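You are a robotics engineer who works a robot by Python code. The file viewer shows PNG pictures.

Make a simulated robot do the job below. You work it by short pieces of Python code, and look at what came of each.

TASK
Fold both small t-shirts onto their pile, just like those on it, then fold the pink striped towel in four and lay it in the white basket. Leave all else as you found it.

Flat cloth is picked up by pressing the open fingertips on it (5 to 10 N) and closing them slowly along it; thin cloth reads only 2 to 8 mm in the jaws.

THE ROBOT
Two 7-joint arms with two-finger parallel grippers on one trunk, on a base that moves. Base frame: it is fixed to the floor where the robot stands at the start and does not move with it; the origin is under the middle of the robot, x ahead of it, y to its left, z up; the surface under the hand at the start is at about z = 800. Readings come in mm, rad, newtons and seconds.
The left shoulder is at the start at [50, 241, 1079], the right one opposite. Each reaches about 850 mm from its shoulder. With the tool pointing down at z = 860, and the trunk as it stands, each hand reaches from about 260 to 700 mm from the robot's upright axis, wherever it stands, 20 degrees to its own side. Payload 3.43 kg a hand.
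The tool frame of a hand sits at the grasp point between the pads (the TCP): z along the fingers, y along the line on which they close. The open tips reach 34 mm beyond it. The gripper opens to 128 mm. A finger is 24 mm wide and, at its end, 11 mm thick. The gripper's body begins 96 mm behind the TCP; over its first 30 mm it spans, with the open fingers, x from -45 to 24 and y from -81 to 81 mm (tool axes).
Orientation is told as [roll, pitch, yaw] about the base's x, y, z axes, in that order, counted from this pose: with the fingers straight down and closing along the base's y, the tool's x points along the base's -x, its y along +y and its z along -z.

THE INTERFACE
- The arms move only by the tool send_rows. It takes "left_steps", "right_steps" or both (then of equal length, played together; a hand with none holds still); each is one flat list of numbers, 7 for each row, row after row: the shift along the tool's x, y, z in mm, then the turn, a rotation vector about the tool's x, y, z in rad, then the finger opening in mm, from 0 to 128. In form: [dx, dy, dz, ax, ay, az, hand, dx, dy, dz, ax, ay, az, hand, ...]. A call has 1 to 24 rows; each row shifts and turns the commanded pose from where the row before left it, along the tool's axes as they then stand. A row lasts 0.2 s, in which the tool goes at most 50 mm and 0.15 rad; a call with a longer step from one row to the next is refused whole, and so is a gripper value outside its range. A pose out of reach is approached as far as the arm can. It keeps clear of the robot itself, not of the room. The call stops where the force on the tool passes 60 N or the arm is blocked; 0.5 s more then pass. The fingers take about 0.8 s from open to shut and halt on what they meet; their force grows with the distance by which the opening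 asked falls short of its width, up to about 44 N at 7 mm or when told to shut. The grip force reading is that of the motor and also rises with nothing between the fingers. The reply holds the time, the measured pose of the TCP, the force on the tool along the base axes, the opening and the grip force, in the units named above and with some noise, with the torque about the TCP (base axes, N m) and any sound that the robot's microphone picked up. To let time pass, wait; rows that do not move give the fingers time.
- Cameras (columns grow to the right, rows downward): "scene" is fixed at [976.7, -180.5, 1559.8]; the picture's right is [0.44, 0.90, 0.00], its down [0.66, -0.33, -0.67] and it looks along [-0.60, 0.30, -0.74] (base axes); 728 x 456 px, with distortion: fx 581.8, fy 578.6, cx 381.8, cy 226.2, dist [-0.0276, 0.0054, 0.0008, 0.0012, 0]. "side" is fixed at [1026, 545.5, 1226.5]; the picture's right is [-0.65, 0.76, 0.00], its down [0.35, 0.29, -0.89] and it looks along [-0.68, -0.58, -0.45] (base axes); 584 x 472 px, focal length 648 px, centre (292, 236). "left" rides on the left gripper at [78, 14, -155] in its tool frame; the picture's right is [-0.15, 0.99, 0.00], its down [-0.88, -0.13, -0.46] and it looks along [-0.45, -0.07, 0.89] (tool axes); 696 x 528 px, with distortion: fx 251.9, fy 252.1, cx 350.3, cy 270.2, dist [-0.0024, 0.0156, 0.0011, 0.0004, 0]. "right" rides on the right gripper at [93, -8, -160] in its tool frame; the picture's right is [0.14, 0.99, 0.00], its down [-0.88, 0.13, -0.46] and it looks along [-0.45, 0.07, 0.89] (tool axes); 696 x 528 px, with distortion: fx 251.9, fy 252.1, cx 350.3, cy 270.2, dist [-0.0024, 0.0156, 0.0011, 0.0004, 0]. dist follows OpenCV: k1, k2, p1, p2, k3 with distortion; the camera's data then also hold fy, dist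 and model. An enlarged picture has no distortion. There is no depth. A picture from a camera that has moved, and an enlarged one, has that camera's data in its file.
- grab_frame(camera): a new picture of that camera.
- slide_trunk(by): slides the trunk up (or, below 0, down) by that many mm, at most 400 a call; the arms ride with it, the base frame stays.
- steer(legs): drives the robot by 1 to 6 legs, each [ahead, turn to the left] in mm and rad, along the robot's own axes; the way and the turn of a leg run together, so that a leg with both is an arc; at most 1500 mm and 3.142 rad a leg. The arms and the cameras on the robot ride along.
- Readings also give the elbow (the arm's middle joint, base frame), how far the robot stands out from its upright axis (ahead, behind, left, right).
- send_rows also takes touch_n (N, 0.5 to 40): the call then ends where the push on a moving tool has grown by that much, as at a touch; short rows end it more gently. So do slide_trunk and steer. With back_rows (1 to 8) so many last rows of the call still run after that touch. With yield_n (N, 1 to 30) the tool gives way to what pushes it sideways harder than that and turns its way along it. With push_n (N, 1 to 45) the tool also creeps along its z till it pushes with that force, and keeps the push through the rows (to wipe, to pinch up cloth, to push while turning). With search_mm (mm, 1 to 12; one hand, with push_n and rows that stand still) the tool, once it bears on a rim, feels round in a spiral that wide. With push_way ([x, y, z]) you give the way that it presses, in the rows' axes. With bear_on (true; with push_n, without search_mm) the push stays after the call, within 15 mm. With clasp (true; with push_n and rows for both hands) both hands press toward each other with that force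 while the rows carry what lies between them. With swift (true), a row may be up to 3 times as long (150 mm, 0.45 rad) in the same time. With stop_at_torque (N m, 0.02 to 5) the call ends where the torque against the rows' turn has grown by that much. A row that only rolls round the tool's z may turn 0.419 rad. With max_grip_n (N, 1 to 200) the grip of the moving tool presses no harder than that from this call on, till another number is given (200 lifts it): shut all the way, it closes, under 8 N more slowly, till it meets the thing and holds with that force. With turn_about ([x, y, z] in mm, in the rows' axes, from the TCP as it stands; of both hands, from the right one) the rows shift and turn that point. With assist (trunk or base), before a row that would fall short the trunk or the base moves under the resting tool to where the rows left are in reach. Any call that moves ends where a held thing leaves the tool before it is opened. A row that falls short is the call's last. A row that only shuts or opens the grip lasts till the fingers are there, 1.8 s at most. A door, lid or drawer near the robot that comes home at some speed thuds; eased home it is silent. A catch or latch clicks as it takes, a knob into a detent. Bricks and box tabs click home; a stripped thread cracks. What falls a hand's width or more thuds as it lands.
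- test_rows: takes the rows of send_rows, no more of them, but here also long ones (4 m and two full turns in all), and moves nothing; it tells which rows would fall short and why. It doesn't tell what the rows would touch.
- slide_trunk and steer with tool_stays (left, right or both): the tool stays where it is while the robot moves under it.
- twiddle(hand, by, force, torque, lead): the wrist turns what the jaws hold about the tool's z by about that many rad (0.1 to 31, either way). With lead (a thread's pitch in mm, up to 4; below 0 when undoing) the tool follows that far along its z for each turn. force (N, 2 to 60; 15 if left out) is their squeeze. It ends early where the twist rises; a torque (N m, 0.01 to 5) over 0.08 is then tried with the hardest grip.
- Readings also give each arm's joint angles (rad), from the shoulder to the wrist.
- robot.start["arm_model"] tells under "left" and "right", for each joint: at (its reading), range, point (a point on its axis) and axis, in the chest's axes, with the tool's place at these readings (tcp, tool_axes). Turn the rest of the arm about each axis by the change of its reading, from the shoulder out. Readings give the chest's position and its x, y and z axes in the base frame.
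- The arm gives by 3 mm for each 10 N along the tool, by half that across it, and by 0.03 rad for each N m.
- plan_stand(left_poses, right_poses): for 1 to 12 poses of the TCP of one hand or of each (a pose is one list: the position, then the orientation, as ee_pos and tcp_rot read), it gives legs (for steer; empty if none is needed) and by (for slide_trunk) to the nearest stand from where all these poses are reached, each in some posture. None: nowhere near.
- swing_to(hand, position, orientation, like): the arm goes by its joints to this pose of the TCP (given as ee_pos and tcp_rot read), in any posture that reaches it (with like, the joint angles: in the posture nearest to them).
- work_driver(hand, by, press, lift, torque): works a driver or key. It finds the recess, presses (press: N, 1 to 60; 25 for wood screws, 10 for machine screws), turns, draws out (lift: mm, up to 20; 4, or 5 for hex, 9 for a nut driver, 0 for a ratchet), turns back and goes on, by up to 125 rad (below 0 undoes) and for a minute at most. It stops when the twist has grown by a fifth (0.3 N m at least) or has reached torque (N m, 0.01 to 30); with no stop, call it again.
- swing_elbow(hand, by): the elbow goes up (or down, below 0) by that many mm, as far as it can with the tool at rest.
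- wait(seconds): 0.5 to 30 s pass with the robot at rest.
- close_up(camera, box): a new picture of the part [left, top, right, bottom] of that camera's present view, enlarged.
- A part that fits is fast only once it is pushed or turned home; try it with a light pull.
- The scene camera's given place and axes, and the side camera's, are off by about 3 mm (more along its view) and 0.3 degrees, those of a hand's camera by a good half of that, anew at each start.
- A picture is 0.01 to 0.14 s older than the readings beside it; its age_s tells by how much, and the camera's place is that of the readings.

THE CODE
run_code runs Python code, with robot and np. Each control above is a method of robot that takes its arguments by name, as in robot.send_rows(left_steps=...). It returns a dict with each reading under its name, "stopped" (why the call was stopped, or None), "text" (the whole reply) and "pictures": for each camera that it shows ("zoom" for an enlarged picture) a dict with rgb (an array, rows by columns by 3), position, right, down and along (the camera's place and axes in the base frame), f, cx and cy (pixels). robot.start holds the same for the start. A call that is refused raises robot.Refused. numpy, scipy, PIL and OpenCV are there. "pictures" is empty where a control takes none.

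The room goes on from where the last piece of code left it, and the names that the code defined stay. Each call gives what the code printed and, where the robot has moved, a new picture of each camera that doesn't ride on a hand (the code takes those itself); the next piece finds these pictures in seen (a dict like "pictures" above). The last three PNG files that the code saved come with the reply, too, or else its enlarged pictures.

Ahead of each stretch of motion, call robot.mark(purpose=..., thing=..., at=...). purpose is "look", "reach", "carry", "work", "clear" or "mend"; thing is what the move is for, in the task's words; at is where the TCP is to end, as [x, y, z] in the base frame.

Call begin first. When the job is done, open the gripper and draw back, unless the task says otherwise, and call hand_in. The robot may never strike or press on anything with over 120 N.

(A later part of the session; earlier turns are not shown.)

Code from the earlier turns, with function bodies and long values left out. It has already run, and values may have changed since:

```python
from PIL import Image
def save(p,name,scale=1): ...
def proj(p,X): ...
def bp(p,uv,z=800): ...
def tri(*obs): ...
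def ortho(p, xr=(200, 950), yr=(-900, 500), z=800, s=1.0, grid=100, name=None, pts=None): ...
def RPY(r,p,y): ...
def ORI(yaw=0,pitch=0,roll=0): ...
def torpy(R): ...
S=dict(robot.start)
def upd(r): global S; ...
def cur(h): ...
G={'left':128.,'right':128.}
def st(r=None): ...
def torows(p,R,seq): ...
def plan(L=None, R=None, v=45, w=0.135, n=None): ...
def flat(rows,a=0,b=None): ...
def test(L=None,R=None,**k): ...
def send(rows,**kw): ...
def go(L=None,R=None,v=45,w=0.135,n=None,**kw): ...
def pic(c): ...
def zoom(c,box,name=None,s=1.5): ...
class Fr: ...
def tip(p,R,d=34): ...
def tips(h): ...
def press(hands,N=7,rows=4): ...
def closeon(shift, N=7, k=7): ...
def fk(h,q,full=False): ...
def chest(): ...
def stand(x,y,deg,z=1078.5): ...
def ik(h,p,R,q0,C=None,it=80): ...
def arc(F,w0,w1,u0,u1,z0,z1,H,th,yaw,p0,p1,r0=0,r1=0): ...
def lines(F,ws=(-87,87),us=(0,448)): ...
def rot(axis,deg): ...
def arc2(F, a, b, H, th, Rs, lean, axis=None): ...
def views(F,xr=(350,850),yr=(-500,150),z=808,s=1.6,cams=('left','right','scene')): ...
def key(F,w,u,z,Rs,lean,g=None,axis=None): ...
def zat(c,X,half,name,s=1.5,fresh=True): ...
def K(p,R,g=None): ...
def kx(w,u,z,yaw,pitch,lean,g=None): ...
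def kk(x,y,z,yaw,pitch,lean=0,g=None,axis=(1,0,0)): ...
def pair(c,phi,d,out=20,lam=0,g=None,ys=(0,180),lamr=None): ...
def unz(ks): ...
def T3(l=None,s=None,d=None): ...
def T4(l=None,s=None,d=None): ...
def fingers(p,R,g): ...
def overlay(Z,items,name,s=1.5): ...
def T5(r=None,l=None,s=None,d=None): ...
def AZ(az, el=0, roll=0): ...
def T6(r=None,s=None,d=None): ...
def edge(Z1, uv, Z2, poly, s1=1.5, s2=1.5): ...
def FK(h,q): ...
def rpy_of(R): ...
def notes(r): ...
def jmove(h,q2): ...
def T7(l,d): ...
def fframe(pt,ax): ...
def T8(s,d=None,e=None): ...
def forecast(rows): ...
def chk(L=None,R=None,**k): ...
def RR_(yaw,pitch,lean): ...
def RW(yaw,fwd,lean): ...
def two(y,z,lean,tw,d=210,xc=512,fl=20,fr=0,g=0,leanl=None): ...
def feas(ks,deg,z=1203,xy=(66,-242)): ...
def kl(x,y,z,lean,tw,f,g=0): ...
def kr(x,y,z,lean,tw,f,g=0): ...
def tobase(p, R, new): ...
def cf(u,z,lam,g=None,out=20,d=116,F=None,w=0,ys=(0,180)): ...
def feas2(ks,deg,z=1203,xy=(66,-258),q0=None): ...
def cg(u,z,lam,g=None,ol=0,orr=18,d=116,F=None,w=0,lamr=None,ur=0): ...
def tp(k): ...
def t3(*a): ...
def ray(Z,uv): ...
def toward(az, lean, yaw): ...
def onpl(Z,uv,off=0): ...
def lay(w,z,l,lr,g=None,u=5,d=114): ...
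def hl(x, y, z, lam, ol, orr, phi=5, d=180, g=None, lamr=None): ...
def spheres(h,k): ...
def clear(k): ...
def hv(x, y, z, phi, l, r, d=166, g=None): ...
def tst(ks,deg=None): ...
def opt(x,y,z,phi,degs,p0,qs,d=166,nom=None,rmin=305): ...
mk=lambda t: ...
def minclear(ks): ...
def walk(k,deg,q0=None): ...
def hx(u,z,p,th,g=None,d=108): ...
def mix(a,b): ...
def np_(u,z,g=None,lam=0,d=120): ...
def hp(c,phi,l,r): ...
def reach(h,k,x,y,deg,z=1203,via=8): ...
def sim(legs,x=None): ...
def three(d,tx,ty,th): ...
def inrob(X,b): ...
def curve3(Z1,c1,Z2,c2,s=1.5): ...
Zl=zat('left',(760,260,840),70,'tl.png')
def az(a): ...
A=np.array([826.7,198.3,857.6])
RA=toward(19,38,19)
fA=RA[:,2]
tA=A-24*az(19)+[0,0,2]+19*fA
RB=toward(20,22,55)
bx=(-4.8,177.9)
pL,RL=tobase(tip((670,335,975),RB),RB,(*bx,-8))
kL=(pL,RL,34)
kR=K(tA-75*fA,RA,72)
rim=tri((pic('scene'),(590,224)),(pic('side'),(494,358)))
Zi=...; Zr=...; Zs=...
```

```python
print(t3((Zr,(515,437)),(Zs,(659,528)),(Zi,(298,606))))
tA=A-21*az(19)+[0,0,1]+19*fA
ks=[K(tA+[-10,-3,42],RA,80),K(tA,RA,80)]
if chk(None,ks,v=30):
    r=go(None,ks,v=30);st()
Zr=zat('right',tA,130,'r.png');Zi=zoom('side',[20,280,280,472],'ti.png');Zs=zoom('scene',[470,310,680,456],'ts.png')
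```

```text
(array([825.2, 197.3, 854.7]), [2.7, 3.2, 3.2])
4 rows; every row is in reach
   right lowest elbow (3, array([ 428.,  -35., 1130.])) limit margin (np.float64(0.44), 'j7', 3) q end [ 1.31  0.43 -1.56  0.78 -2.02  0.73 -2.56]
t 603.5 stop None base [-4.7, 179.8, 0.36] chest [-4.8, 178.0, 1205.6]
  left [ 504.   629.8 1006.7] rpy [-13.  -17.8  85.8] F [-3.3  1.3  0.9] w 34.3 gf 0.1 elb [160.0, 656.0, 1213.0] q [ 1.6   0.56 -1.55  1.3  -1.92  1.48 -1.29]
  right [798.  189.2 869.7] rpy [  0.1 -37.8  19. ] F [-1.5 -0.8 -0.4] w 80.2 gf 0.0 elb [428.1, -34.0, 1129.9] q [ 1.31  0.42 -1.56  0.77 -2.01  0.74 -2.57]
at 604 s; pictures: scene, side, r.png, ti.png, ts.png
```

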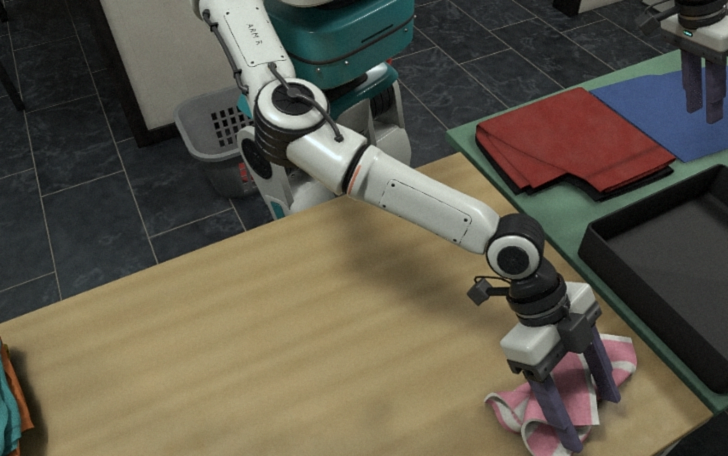

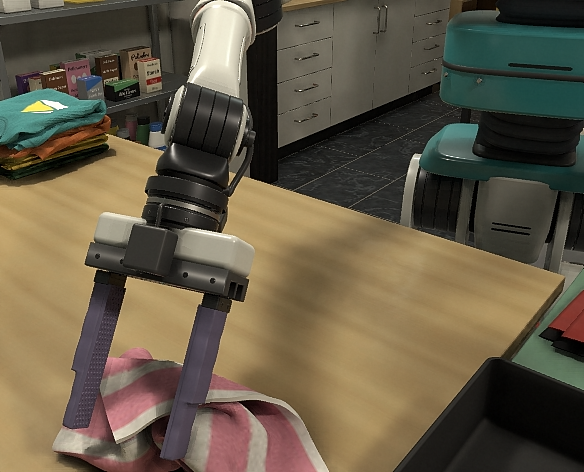

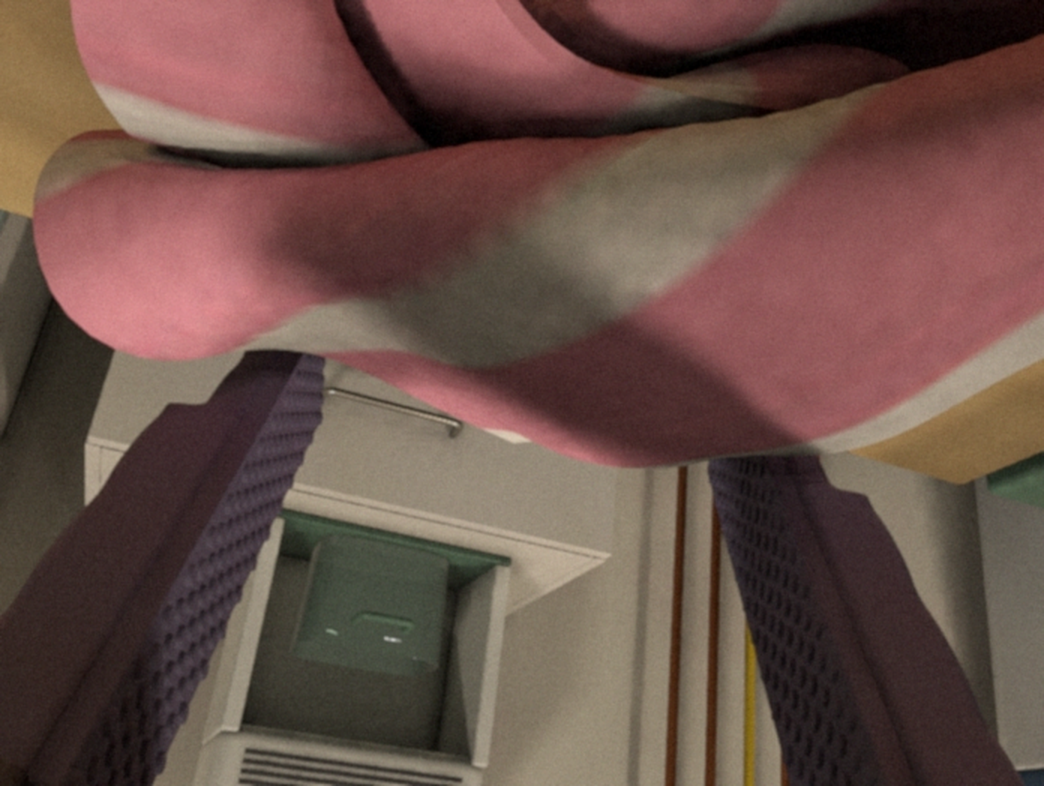

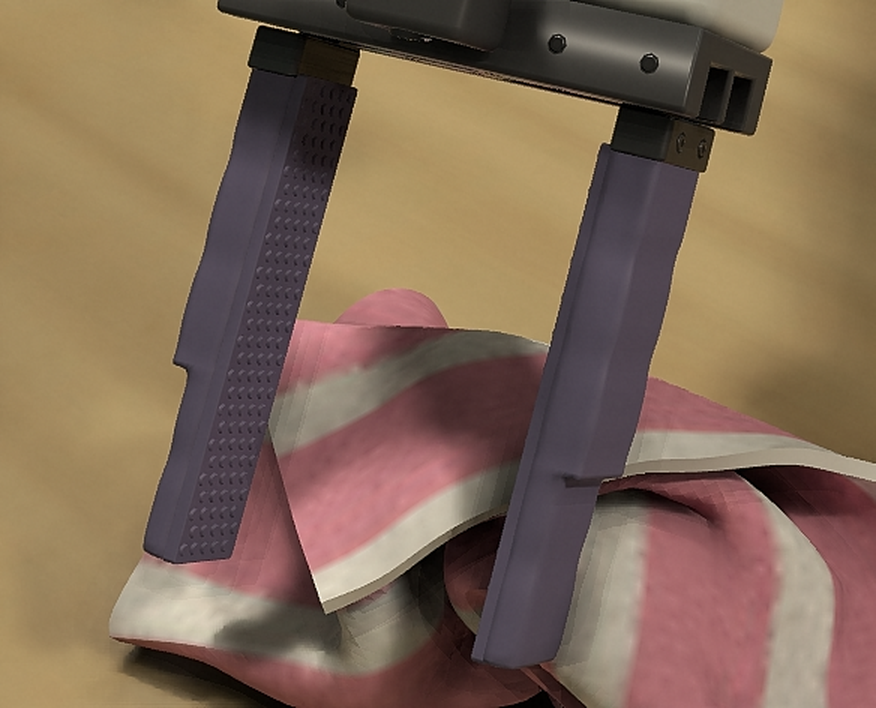

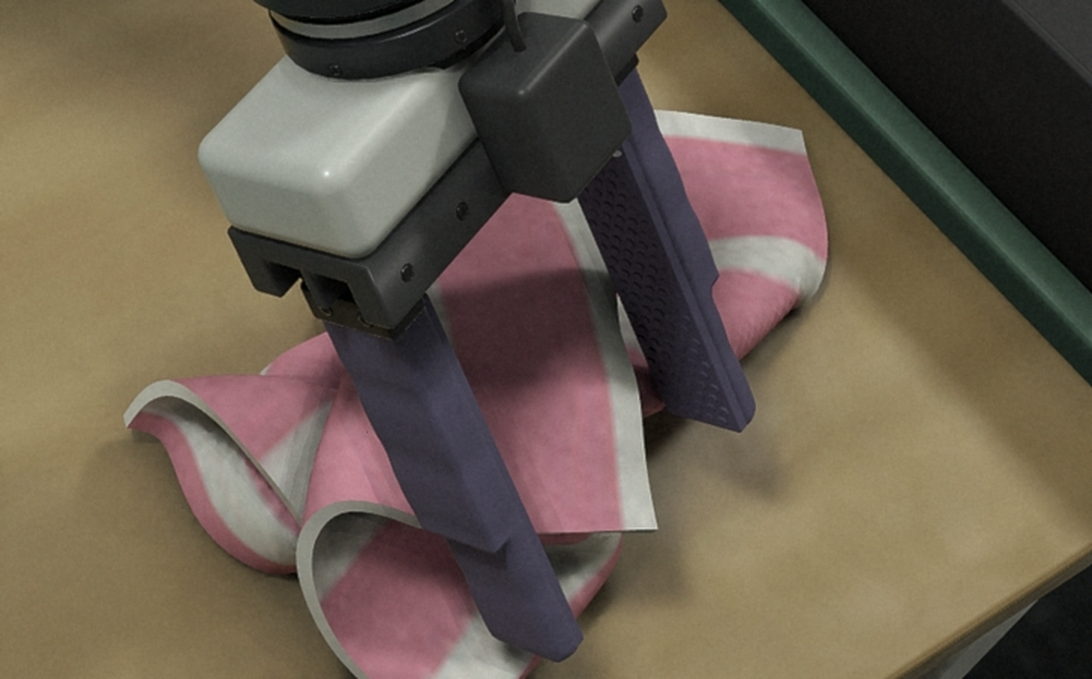

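```python
print(G)
r=go(None,[(None,None,0),(None,None,0)],n=[8,2],max_grip_n=200);notes(r);st()
Zi=zoom('side',[20,280,280,472],'ti.png');Zs=zoom('scene',[470,310,680,456],'ts.png')
```

```text
{'left': 34.0, 'right': 80.0}
  ! right joints allow a turn about the tool's z of: [5.934, -0.349]
  ! stops so far: 3
t 622.2 stop None base [-4.7, 179.8, 0.36] chest [-4.8, 177.9, 1205.5]
  left [ 504.   629.8 1006.7] rpy [-13.  -17.8  85.8] F [-3.5  1.8  0.7] w 34.3 gf 0.1 elb [160.0, 656.0, 1213.0] q [ 1.6   0.56 -1.55  1.3  -1.92  1.48 -1.29]
  right [797.6 188.7 870.8] rpy [  0.  -37.9  19. ] F [-2.4  0.1  0.4] w 5.0 gf 43.9 elb [428.0, -35.0, 1131.0] q [ 1.31  0.43 -1.56  0.78 -2.02  0.74 -2.57]
at 622 s; pictures: scene, side, ti.png, ts.png
```

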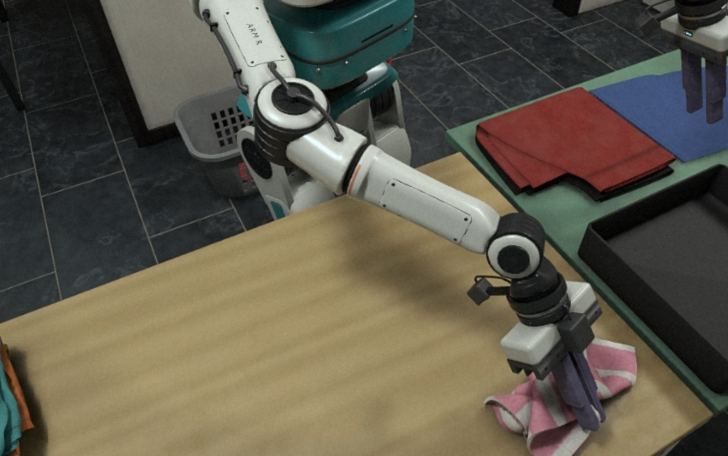

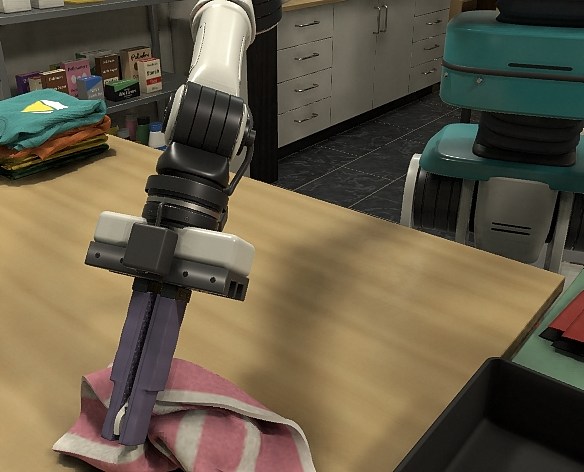

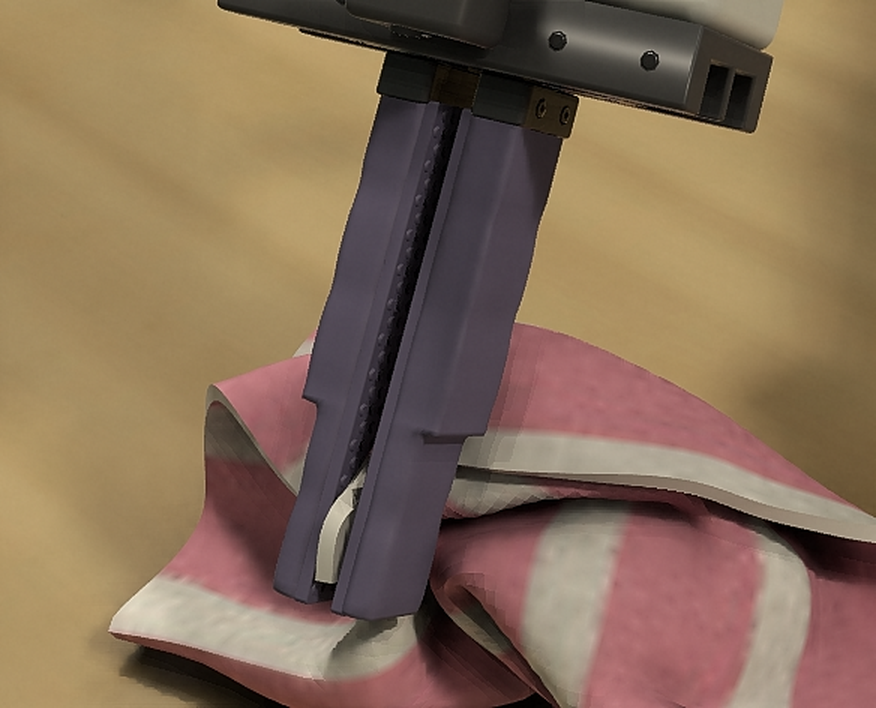

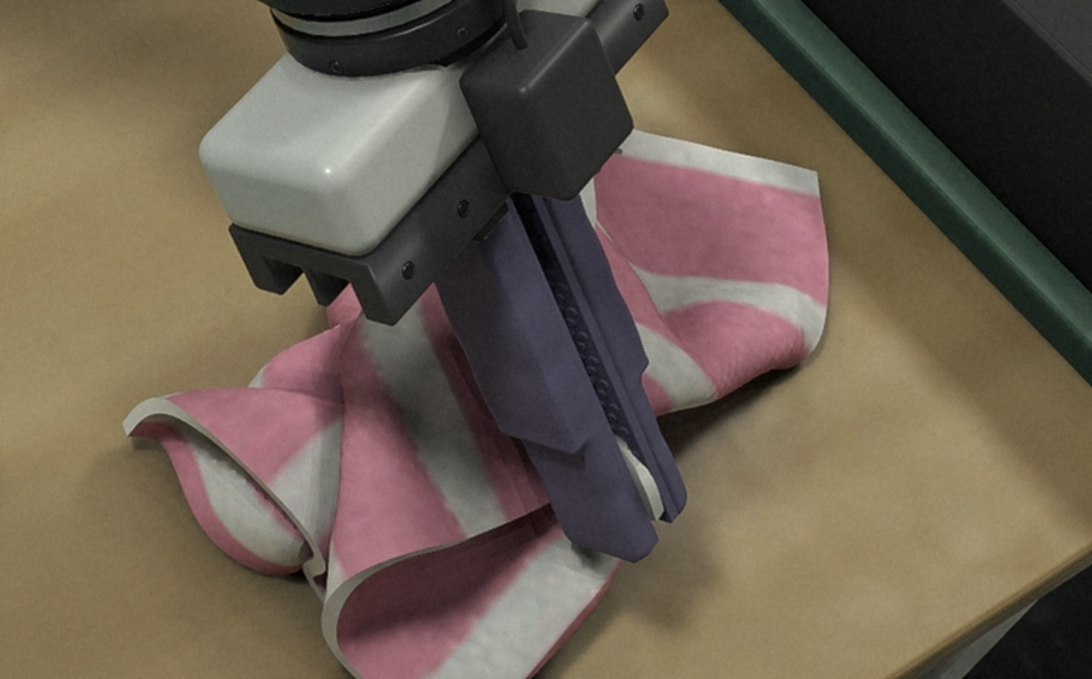

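```python
RA2=toward(17,38,-20);kA=K((708,130,905),RA2,0)
print(reach('right',kA,-4.8,178,-8,1205));kB=K((727,335,806),toward(20,22,55));print(reach('left',kB,-4.8,178,-8,1205));print(clear((kB,kA)),clear((K((670,335,975),RB),kA)))
ks=[K(tA+[-25,-14,45],toward(19,38,8)),kA]
if chk(None,ks,v=35):
    robot.mark(purpose='work',thing='pink striped towel',at=[float(v) for v in kA[0]])
    r=go(None,ks,v=35);st()
Zi=zoom('side',[20,250,340,472],'ti.png');Zs=zoom('scene',[440,290,680,456],'ts.png')
```

```text
0/0.44 j2 q[ 1.37  0.04 -1.49  0.92 -2.11  0.91 -1.94]
0/0.70 j4 q[ 1.33  0.31 -1.61  0.74 -1.99  1.11 -1.48]
56.0 80.0
6 rows; every row is in reach
   right lowest elbow (0, array([ 429.,  -62., 1142.])) limit margin (np.float64(0.58), 'j5', 5) q end [ 1.31  0.9  -1.49  1.64 -2.28  1.03 -1.51]
t 623.8 stop None base [-4.7, 179.8, 0.36] chest [-4.8, 177.9, 1205.5]
  left [ 504.   629.9 1006.6] rpy [-13.  -17.7  85.8] F [-2.6  1.4 -0.1] w 34.3 gf 0.1 elb [160.0, 656.0, 1213.0] q [ 1.6   0.56 -1.55  1.3  -1.92  1.48 -1.29]
  right [688.4 124.1 931.4] rpy [ 25.4 -29.8 -26.9] F [-1.9  0.9 -1.5] w 4.3 gf 43.9 elb [396.0, -175.1, 1152.0] q [ 1.3   0.9  -1.48  1.64 -2.3   1.04 -1.51]
at 625 s; pictures: scene, side, ti.png, ts.png
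```

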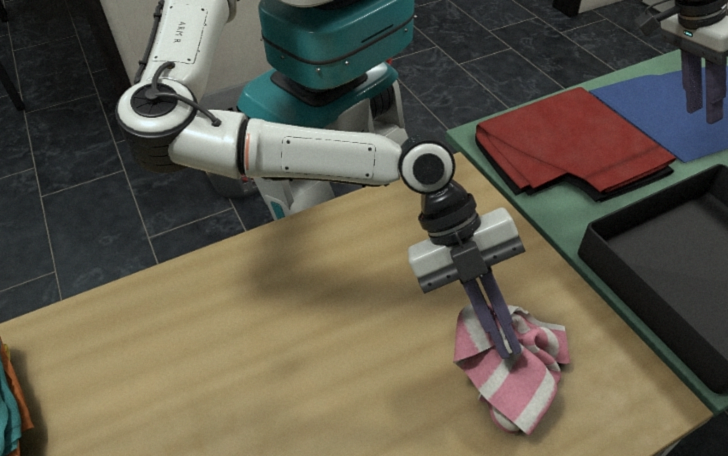

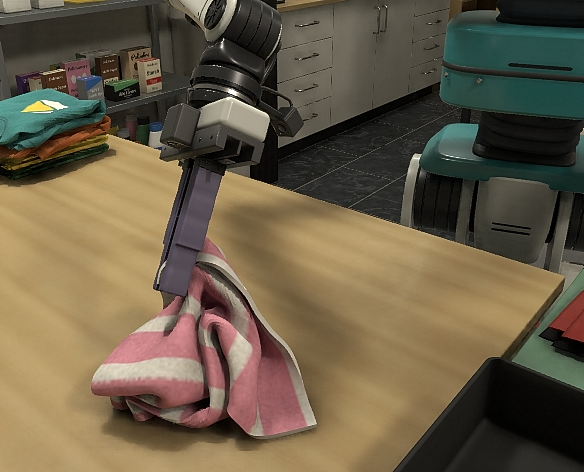

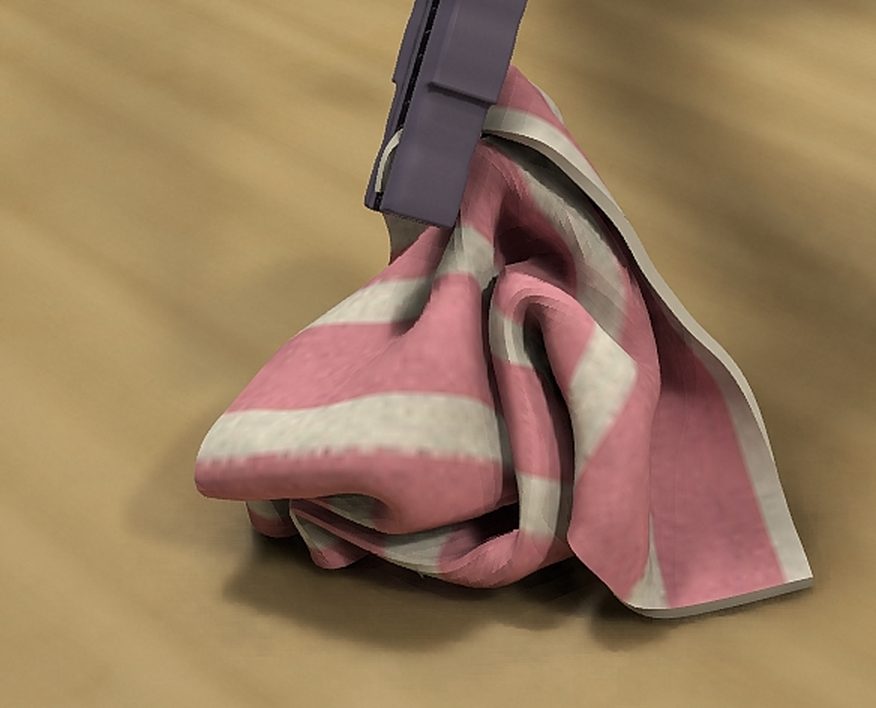

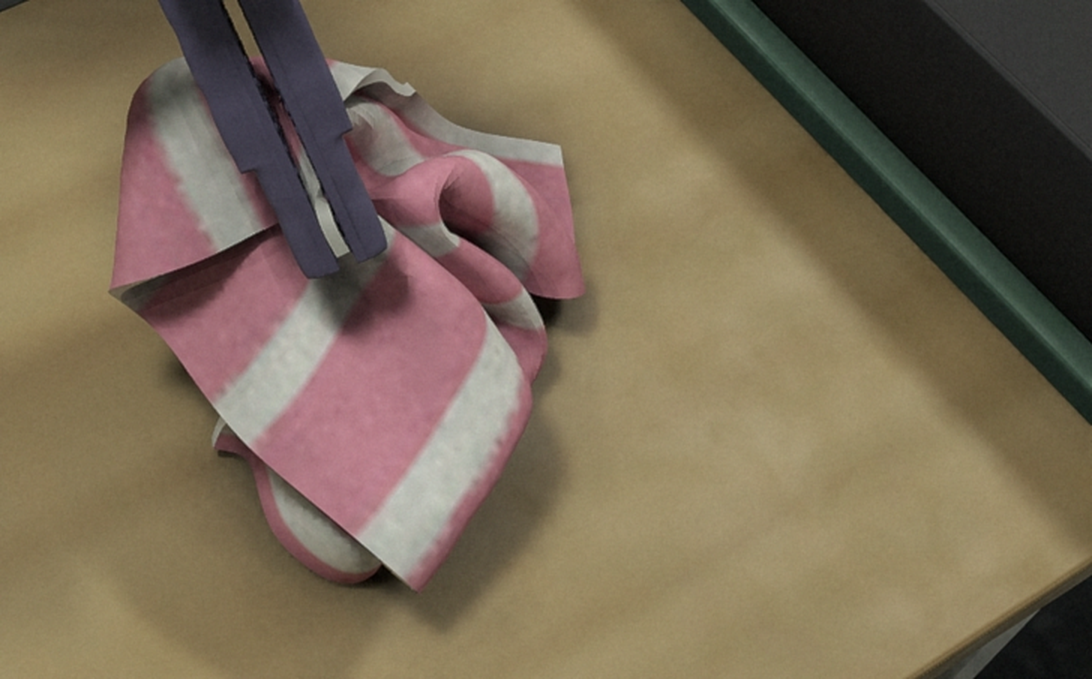

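```python
print('B',t3((Zs,(560,146)),(Zi,(812,578))),t3((Zs,(563,165)),(Zi,(785,584))),t3((Zs,(583,296)),(Zi,(660,612))))
robot.mark(purpose='reach',thing='pink striped towel, second corner',at=[670,300,1000])
r=upd(robot.steer(legs=[[0,float(np.radians(-8)-S['robot x, y, heading'][2])]],tool_stays='right'));notes(r);st()
Zi=zoom('side',[80,250,380,472],'ti.png');Zs=zoom('scene',[440,290,680,456],'ts.png');Zl=zat('left',(690,240,820),110,'tl.png')
```

```text
B (array([672.9, 276.4, 812.3]), [2.9, 2.9]) (array([680.7, 271.7, 812.8]), [3.3, 3.3]) (array([721. , 247.9, 810.6]), [2.0, 2.0])
  ! stops so far: 3
t 629.8 stop None base [-4.3, 178.6, -0.13] chest [-4.8, 177.9, 1204.8]
  left [ 657.3  336.3 1006.6] rpy [-12.9 -17.7  57.4] F [-1.9 -0.7  0.1] w 34.3 gf 0.1 elb [366.0, 521.0, 1213.0] q [ 1.6   0.56 -1.55  1.3  -1.92  1.48 -1.3 ]
  right [688.6 130.4 931. ] rpy [ 25.1 -29.5 -26.5] F [-1.3 -0.3  0.9] w 4.3 gf 44.5 elb [317.0, -100.0, 1145.0] q [ 1.37  0.04 -1.51  0.91 -2.1   0.91 -1.92]
at 630 s; pictures: scene, side, ti.png, ts.png, tl.png
```

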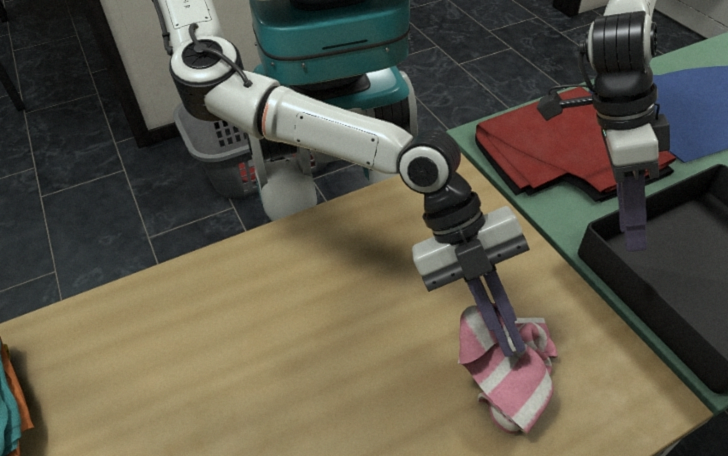

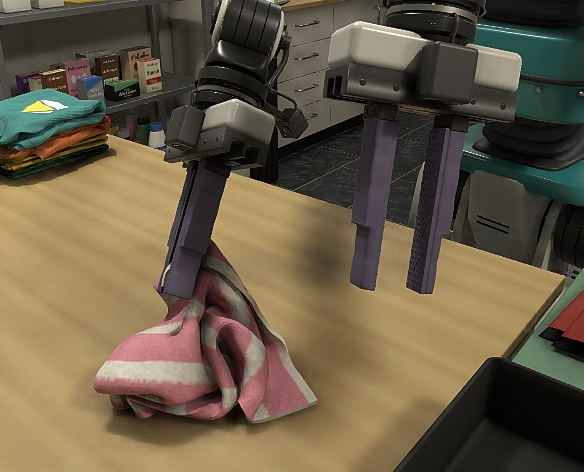

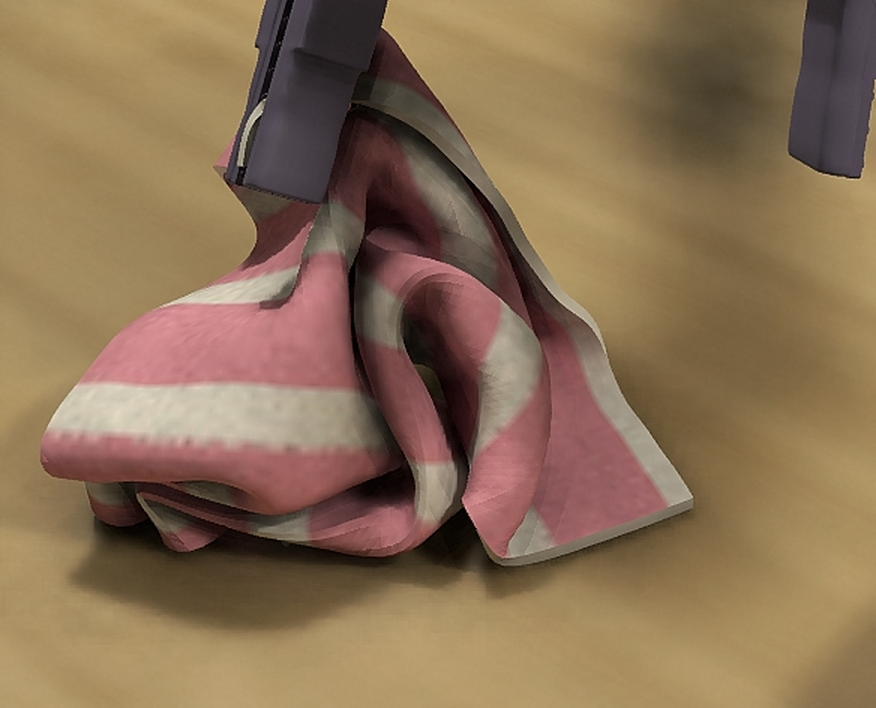

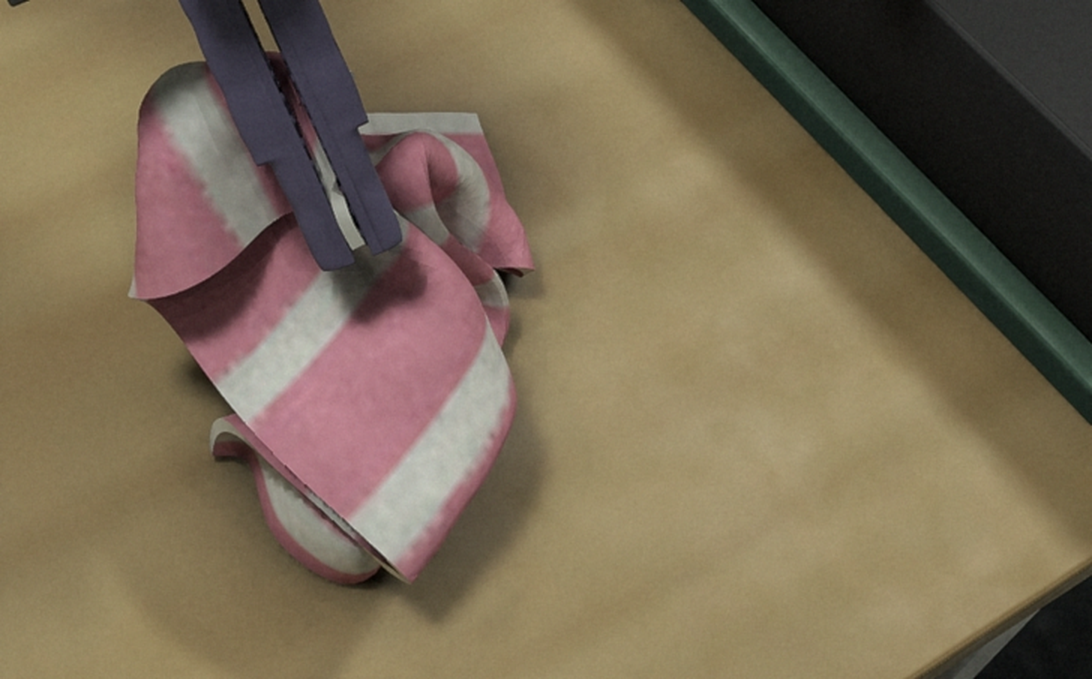

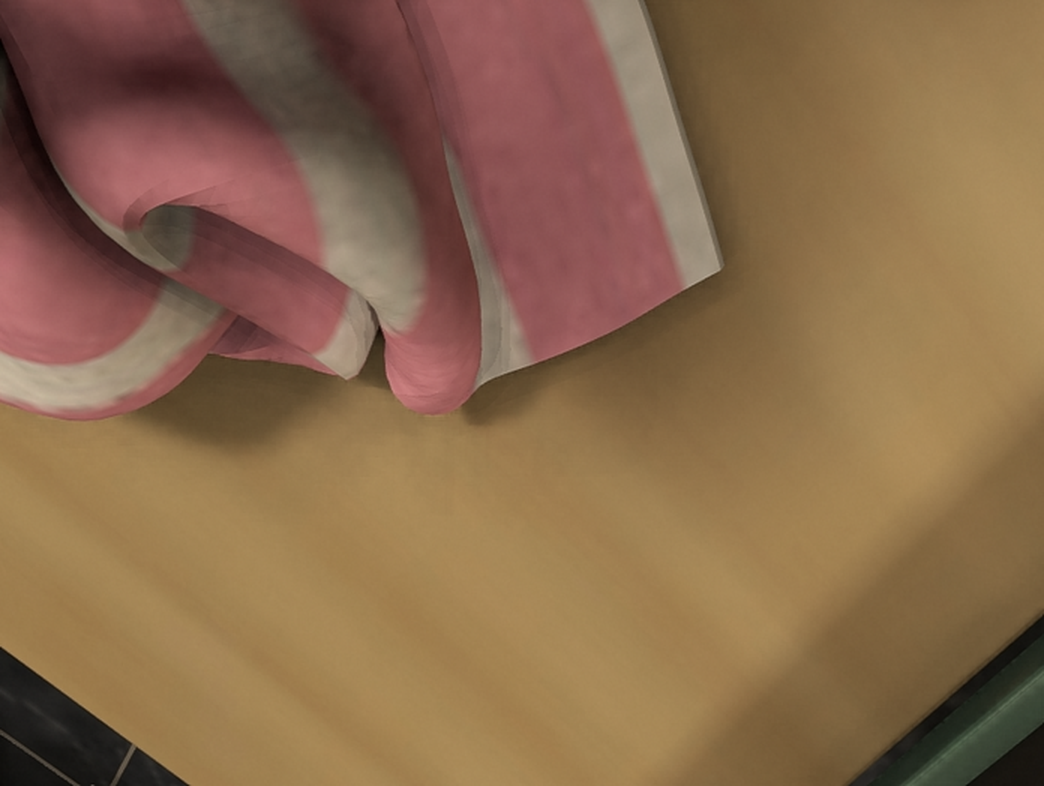

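```python
print('B',t3((Zs,(476,114)),(Zi,(692,498)),(Zl,(719,268))),t3((Zs,(484,135)),(Zi,(668,506)),(Zl,(684,288))),t3((Zi,(550,547)),(Zl,(533,364))))
curve3(Zl,[(700,200),(678,120),(650,30)],Zi,[(692,498),(650,440),(615,380),(598,335),(560,290),(520,225)])
Zi=zoom('side',[80,250,380,472],'ti.png');Zl=zat('left',(670,220,830),130,'tl.png');Zr=pic('right');Image.fromarray(Zr['rgb']).resize((1044,792)).save('r.png')
```

```text
B (array([644.9, 256.1, 809.9]), [3.5, 3.7, 2.6]) (array([653.5, 253.1, 810.1]), [3.3, 3.6, 2.8]) (array([691.6, 234.9, 805.8]), [2.5, 2.5])
(700, 200) (array([639. , 244. , 801.6]), [0.0, 0.0])
(678, 120) (array([632.8, 231.9, 800.8]), [0.0, 0.0])
(650, 30) (array([626.6, 218.7, 800.7]), [0.0, 0.0])
at 630 s; pictures: ti.png, tl.png, r.png
```

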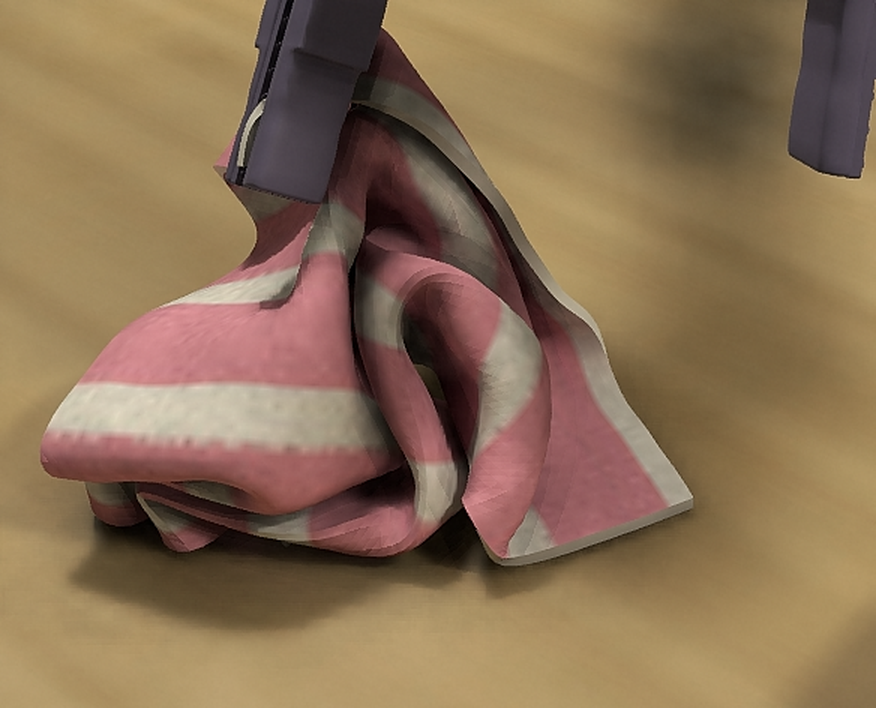

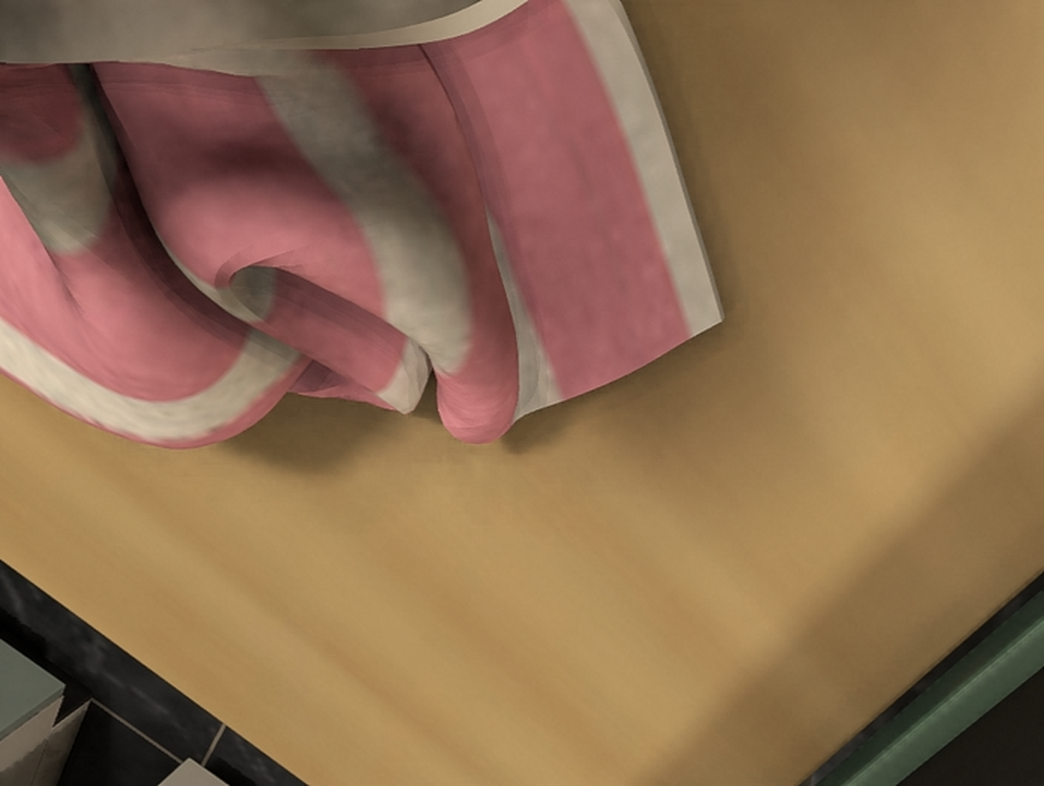

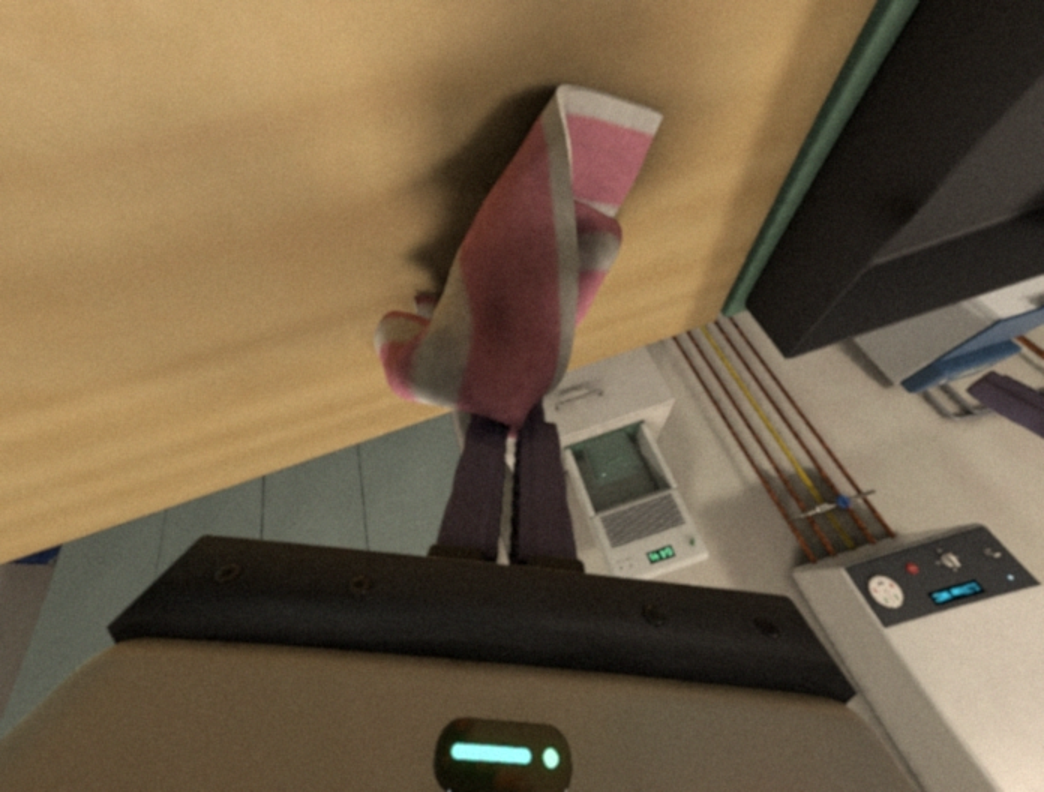

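```python
B=bp(Zl,np.array((721,320))/1.5,805);B2=bp(Zl,np.array((655,110))/1.5,805);print(B,B2,bp(Zr,np.array((661,117))/1.5,805))
eh=(B2-B)/np.linalg.norm(B2-B);ah=np.degrees(np.arctan2(eh[1],eh[0]));ni=az(ah+90);print(ah)
def lean2(a1,l1,a2,l2,yaw):
    v=l1*az(a1)+l2*az(a2);return toward(np.degrees(np.arctan2(v[1],v[0])),np.linalg.norm(v),yaw)
for l2 in (8,14,20):
    RB=lean2(ah+90,9,ah,l2,ah+180);tB=B+eh*(18+l2*.15)+ni*13;tB[2]=812
    print(l2,clear((K(tB,RB),cur('right'))),reach('left',K(tB,RB),-4.8,178,-7.5,1205))
```

```text
[643.67752578 255.41346431 805.        ] [625.85263986 217.32913737 805.        ] [643.17451626 256.48964281 805.        ]
-115.08134758998696
8 10.0 0/0.70 j2 q[ 1.29  0.3  -1.44  0.8  -1.68  1.24 -1.4 ]
14 17.0 0/0.68 j4 q[ 1.28  0.3  -1.39  0.72 -1.59  1.24 -1.52]
20 28.0 0/0.57 j4 q[ 1.26  0.28 -1.33  0.61 -1.5   1.26 -1.65]
at 630 s; pictures: none, as the robot has not moved
```

```python
RB=lean2(ah+90,9,ah,16,ah+180);tB=B+eh*22+ni*13;tB[2]=815
ks=[K(tB+[0,28,60],RB,36),K(tB,RB,36)]
print(minclear([(cur('left'),cur('right'))]+[(k,cur('right')) for k in ks]))
if chk(ks,None,v=[42,25]):
    r=go(ks,None,v=[42,25]);st()
Zi=zoom('side',[180,300,380,472],'ti.png');Zl=zat('left',tB,110,'tl.png');Zr=zat('right',tB,80,'r.png')
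```

```text
[46.0, 18.0]
8 rows; every row is in reach
   left lowest elbow (7, array([ 373.,  445., 1121.])) limit margin (np.float64(0.56), 'j6', 0) q end [ 1.28  0.3  -1.38  0.7  -1.55  1.25 -1.55]
t 631.9 stop None base [-4.3, 178.6, -0.13] chest [-4.8, 178.0, 1204.8]
  left [645.4 240.7 847.5] rpy [-9.2 16.  63.6] F [-1.   0.9  0.4] w 35.3 gf 0.1 elb [373.0, 444.0, 1121.0] q [ 1.28  0.3  -1.37  0.69 -1.56  1.25 -1.56]
  right [688.7 130.4 931.1] rpy [ 25.1 -29.4 -26.5] F [0.3 0.4 0.3] w 4.3 gf 44.0 elb [317.0, -100.0, 1145.0] q [ 1.37  0.04 -1.51  0.91 -2.1   0.91 -1.92]
at 632 s; pictures: scene, side, ti.png, tl.png, r.png
```

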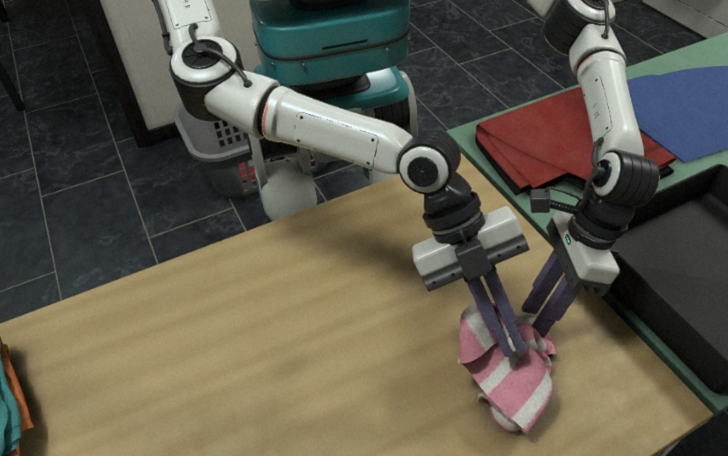

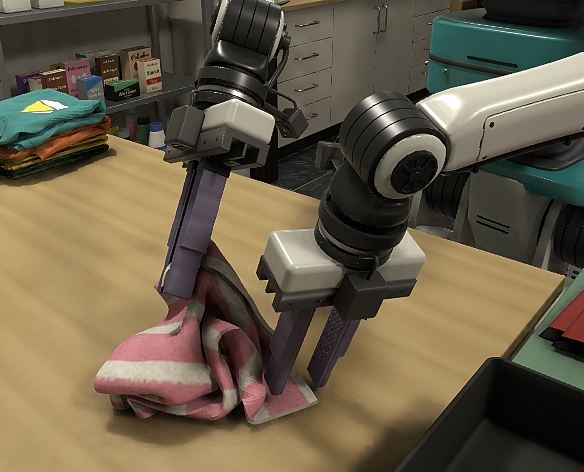

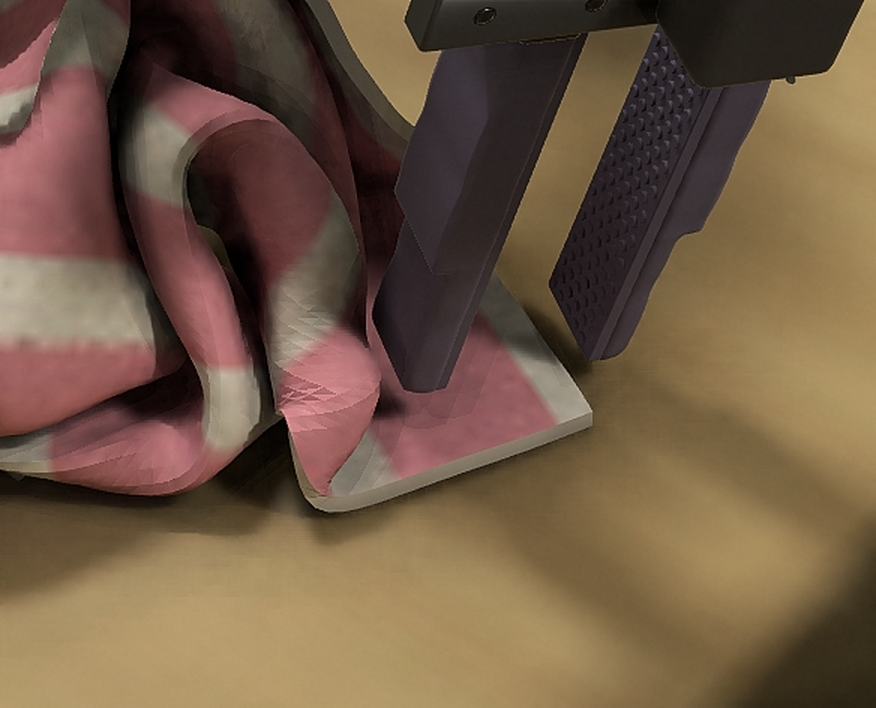

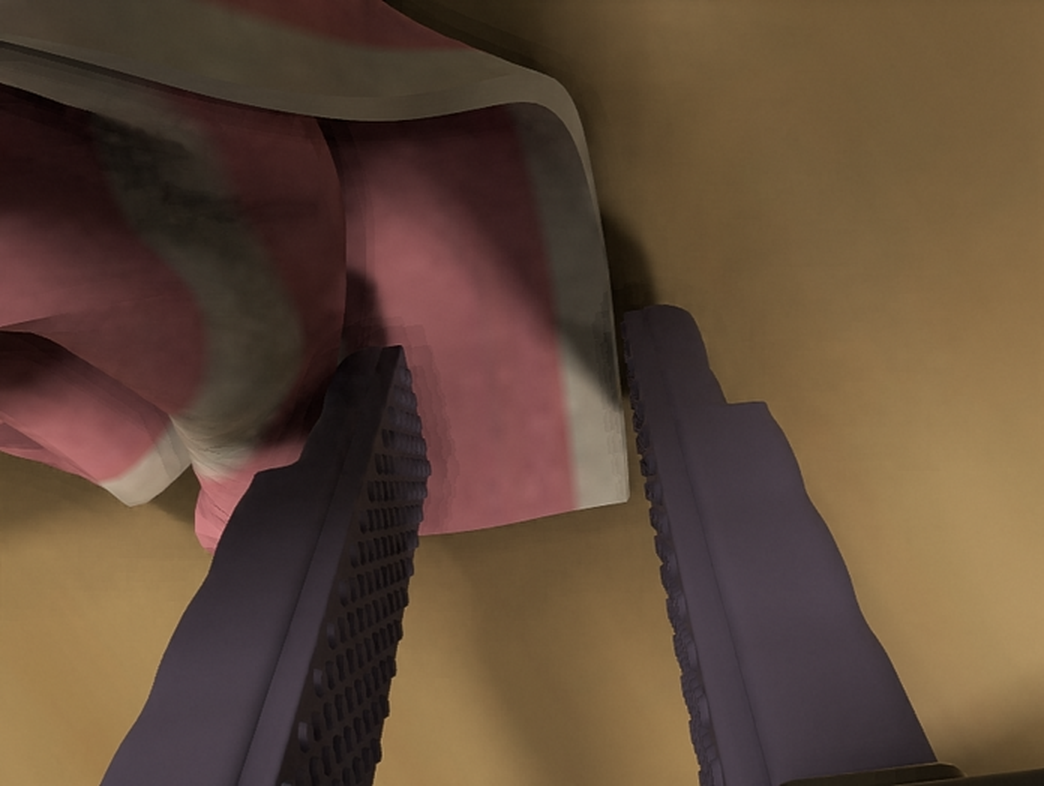

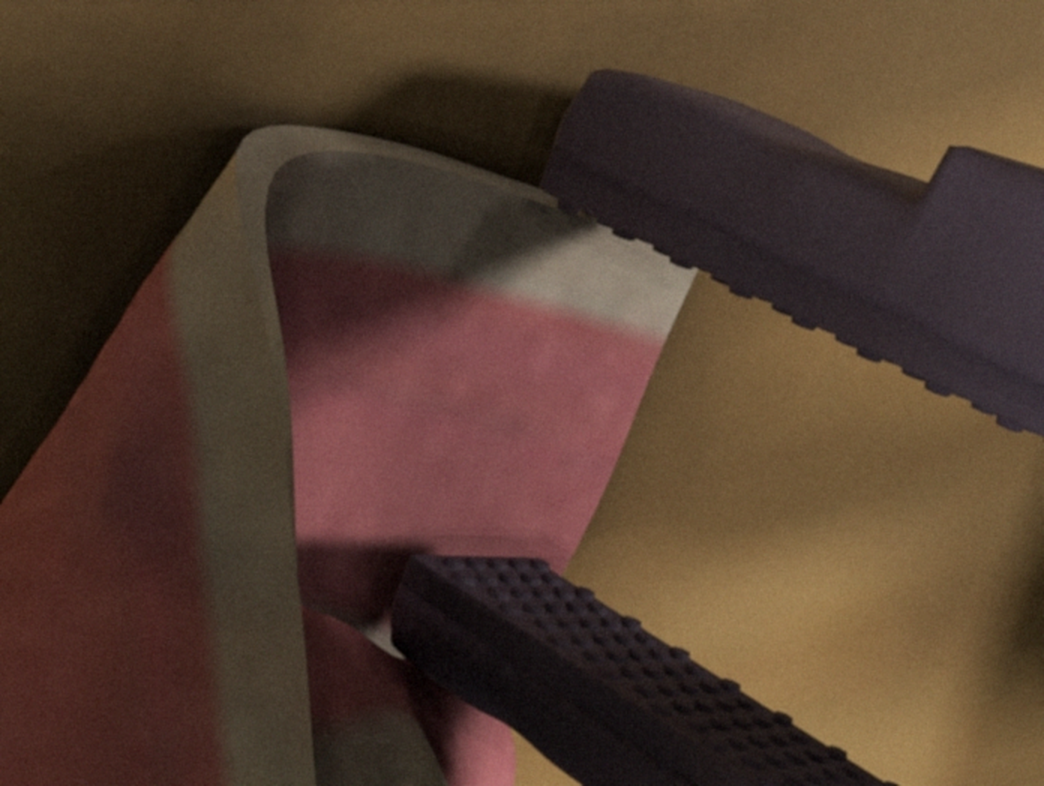

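```python
r=press(['left'],7,4);print(tips('left').round(1),S['left_ft_force'])
r=closeon({'left':-13},7);st();print(tips('left').round(1))
Zi=zoom('side',[180,300,380,472],'ti.png');Zl=zat('left',tB,110,'tl.png');Zr=zat('right',tB,80,'r.png')
```

```text
[646.  227.9 807.3] [-1.4, 1.6, 0.6]
t 635.3 stop None base [-4.3, 178.6, -0.13] chest [-5.4, 177.9, 1204.8]
  left [657.  230.9 837.7] rpy [-9.5 15.9 63.4] F [-4.   1.9  4.6] w 5.0 gf 11.0 elb [375.0, 408.0, 1121.0] q [ 1.28  0.18 -1.36  0.48 -1.54  1.24 -1.66]
  right [688.3 130.3 931.4] rpy [ 25.1 -29.5 -26.5] F [-0.5  1.   0.1] w 4.3 gf 43.7 elb [317.0, -100.0, 1145.0] q [ 1.37  0.04 -1.51  0.91 -2.1   0.91 -1.92]
[657.9 220.2 805.4]
at 635 s; pictures: scene, side, ti.png, tl.png, r.png
```

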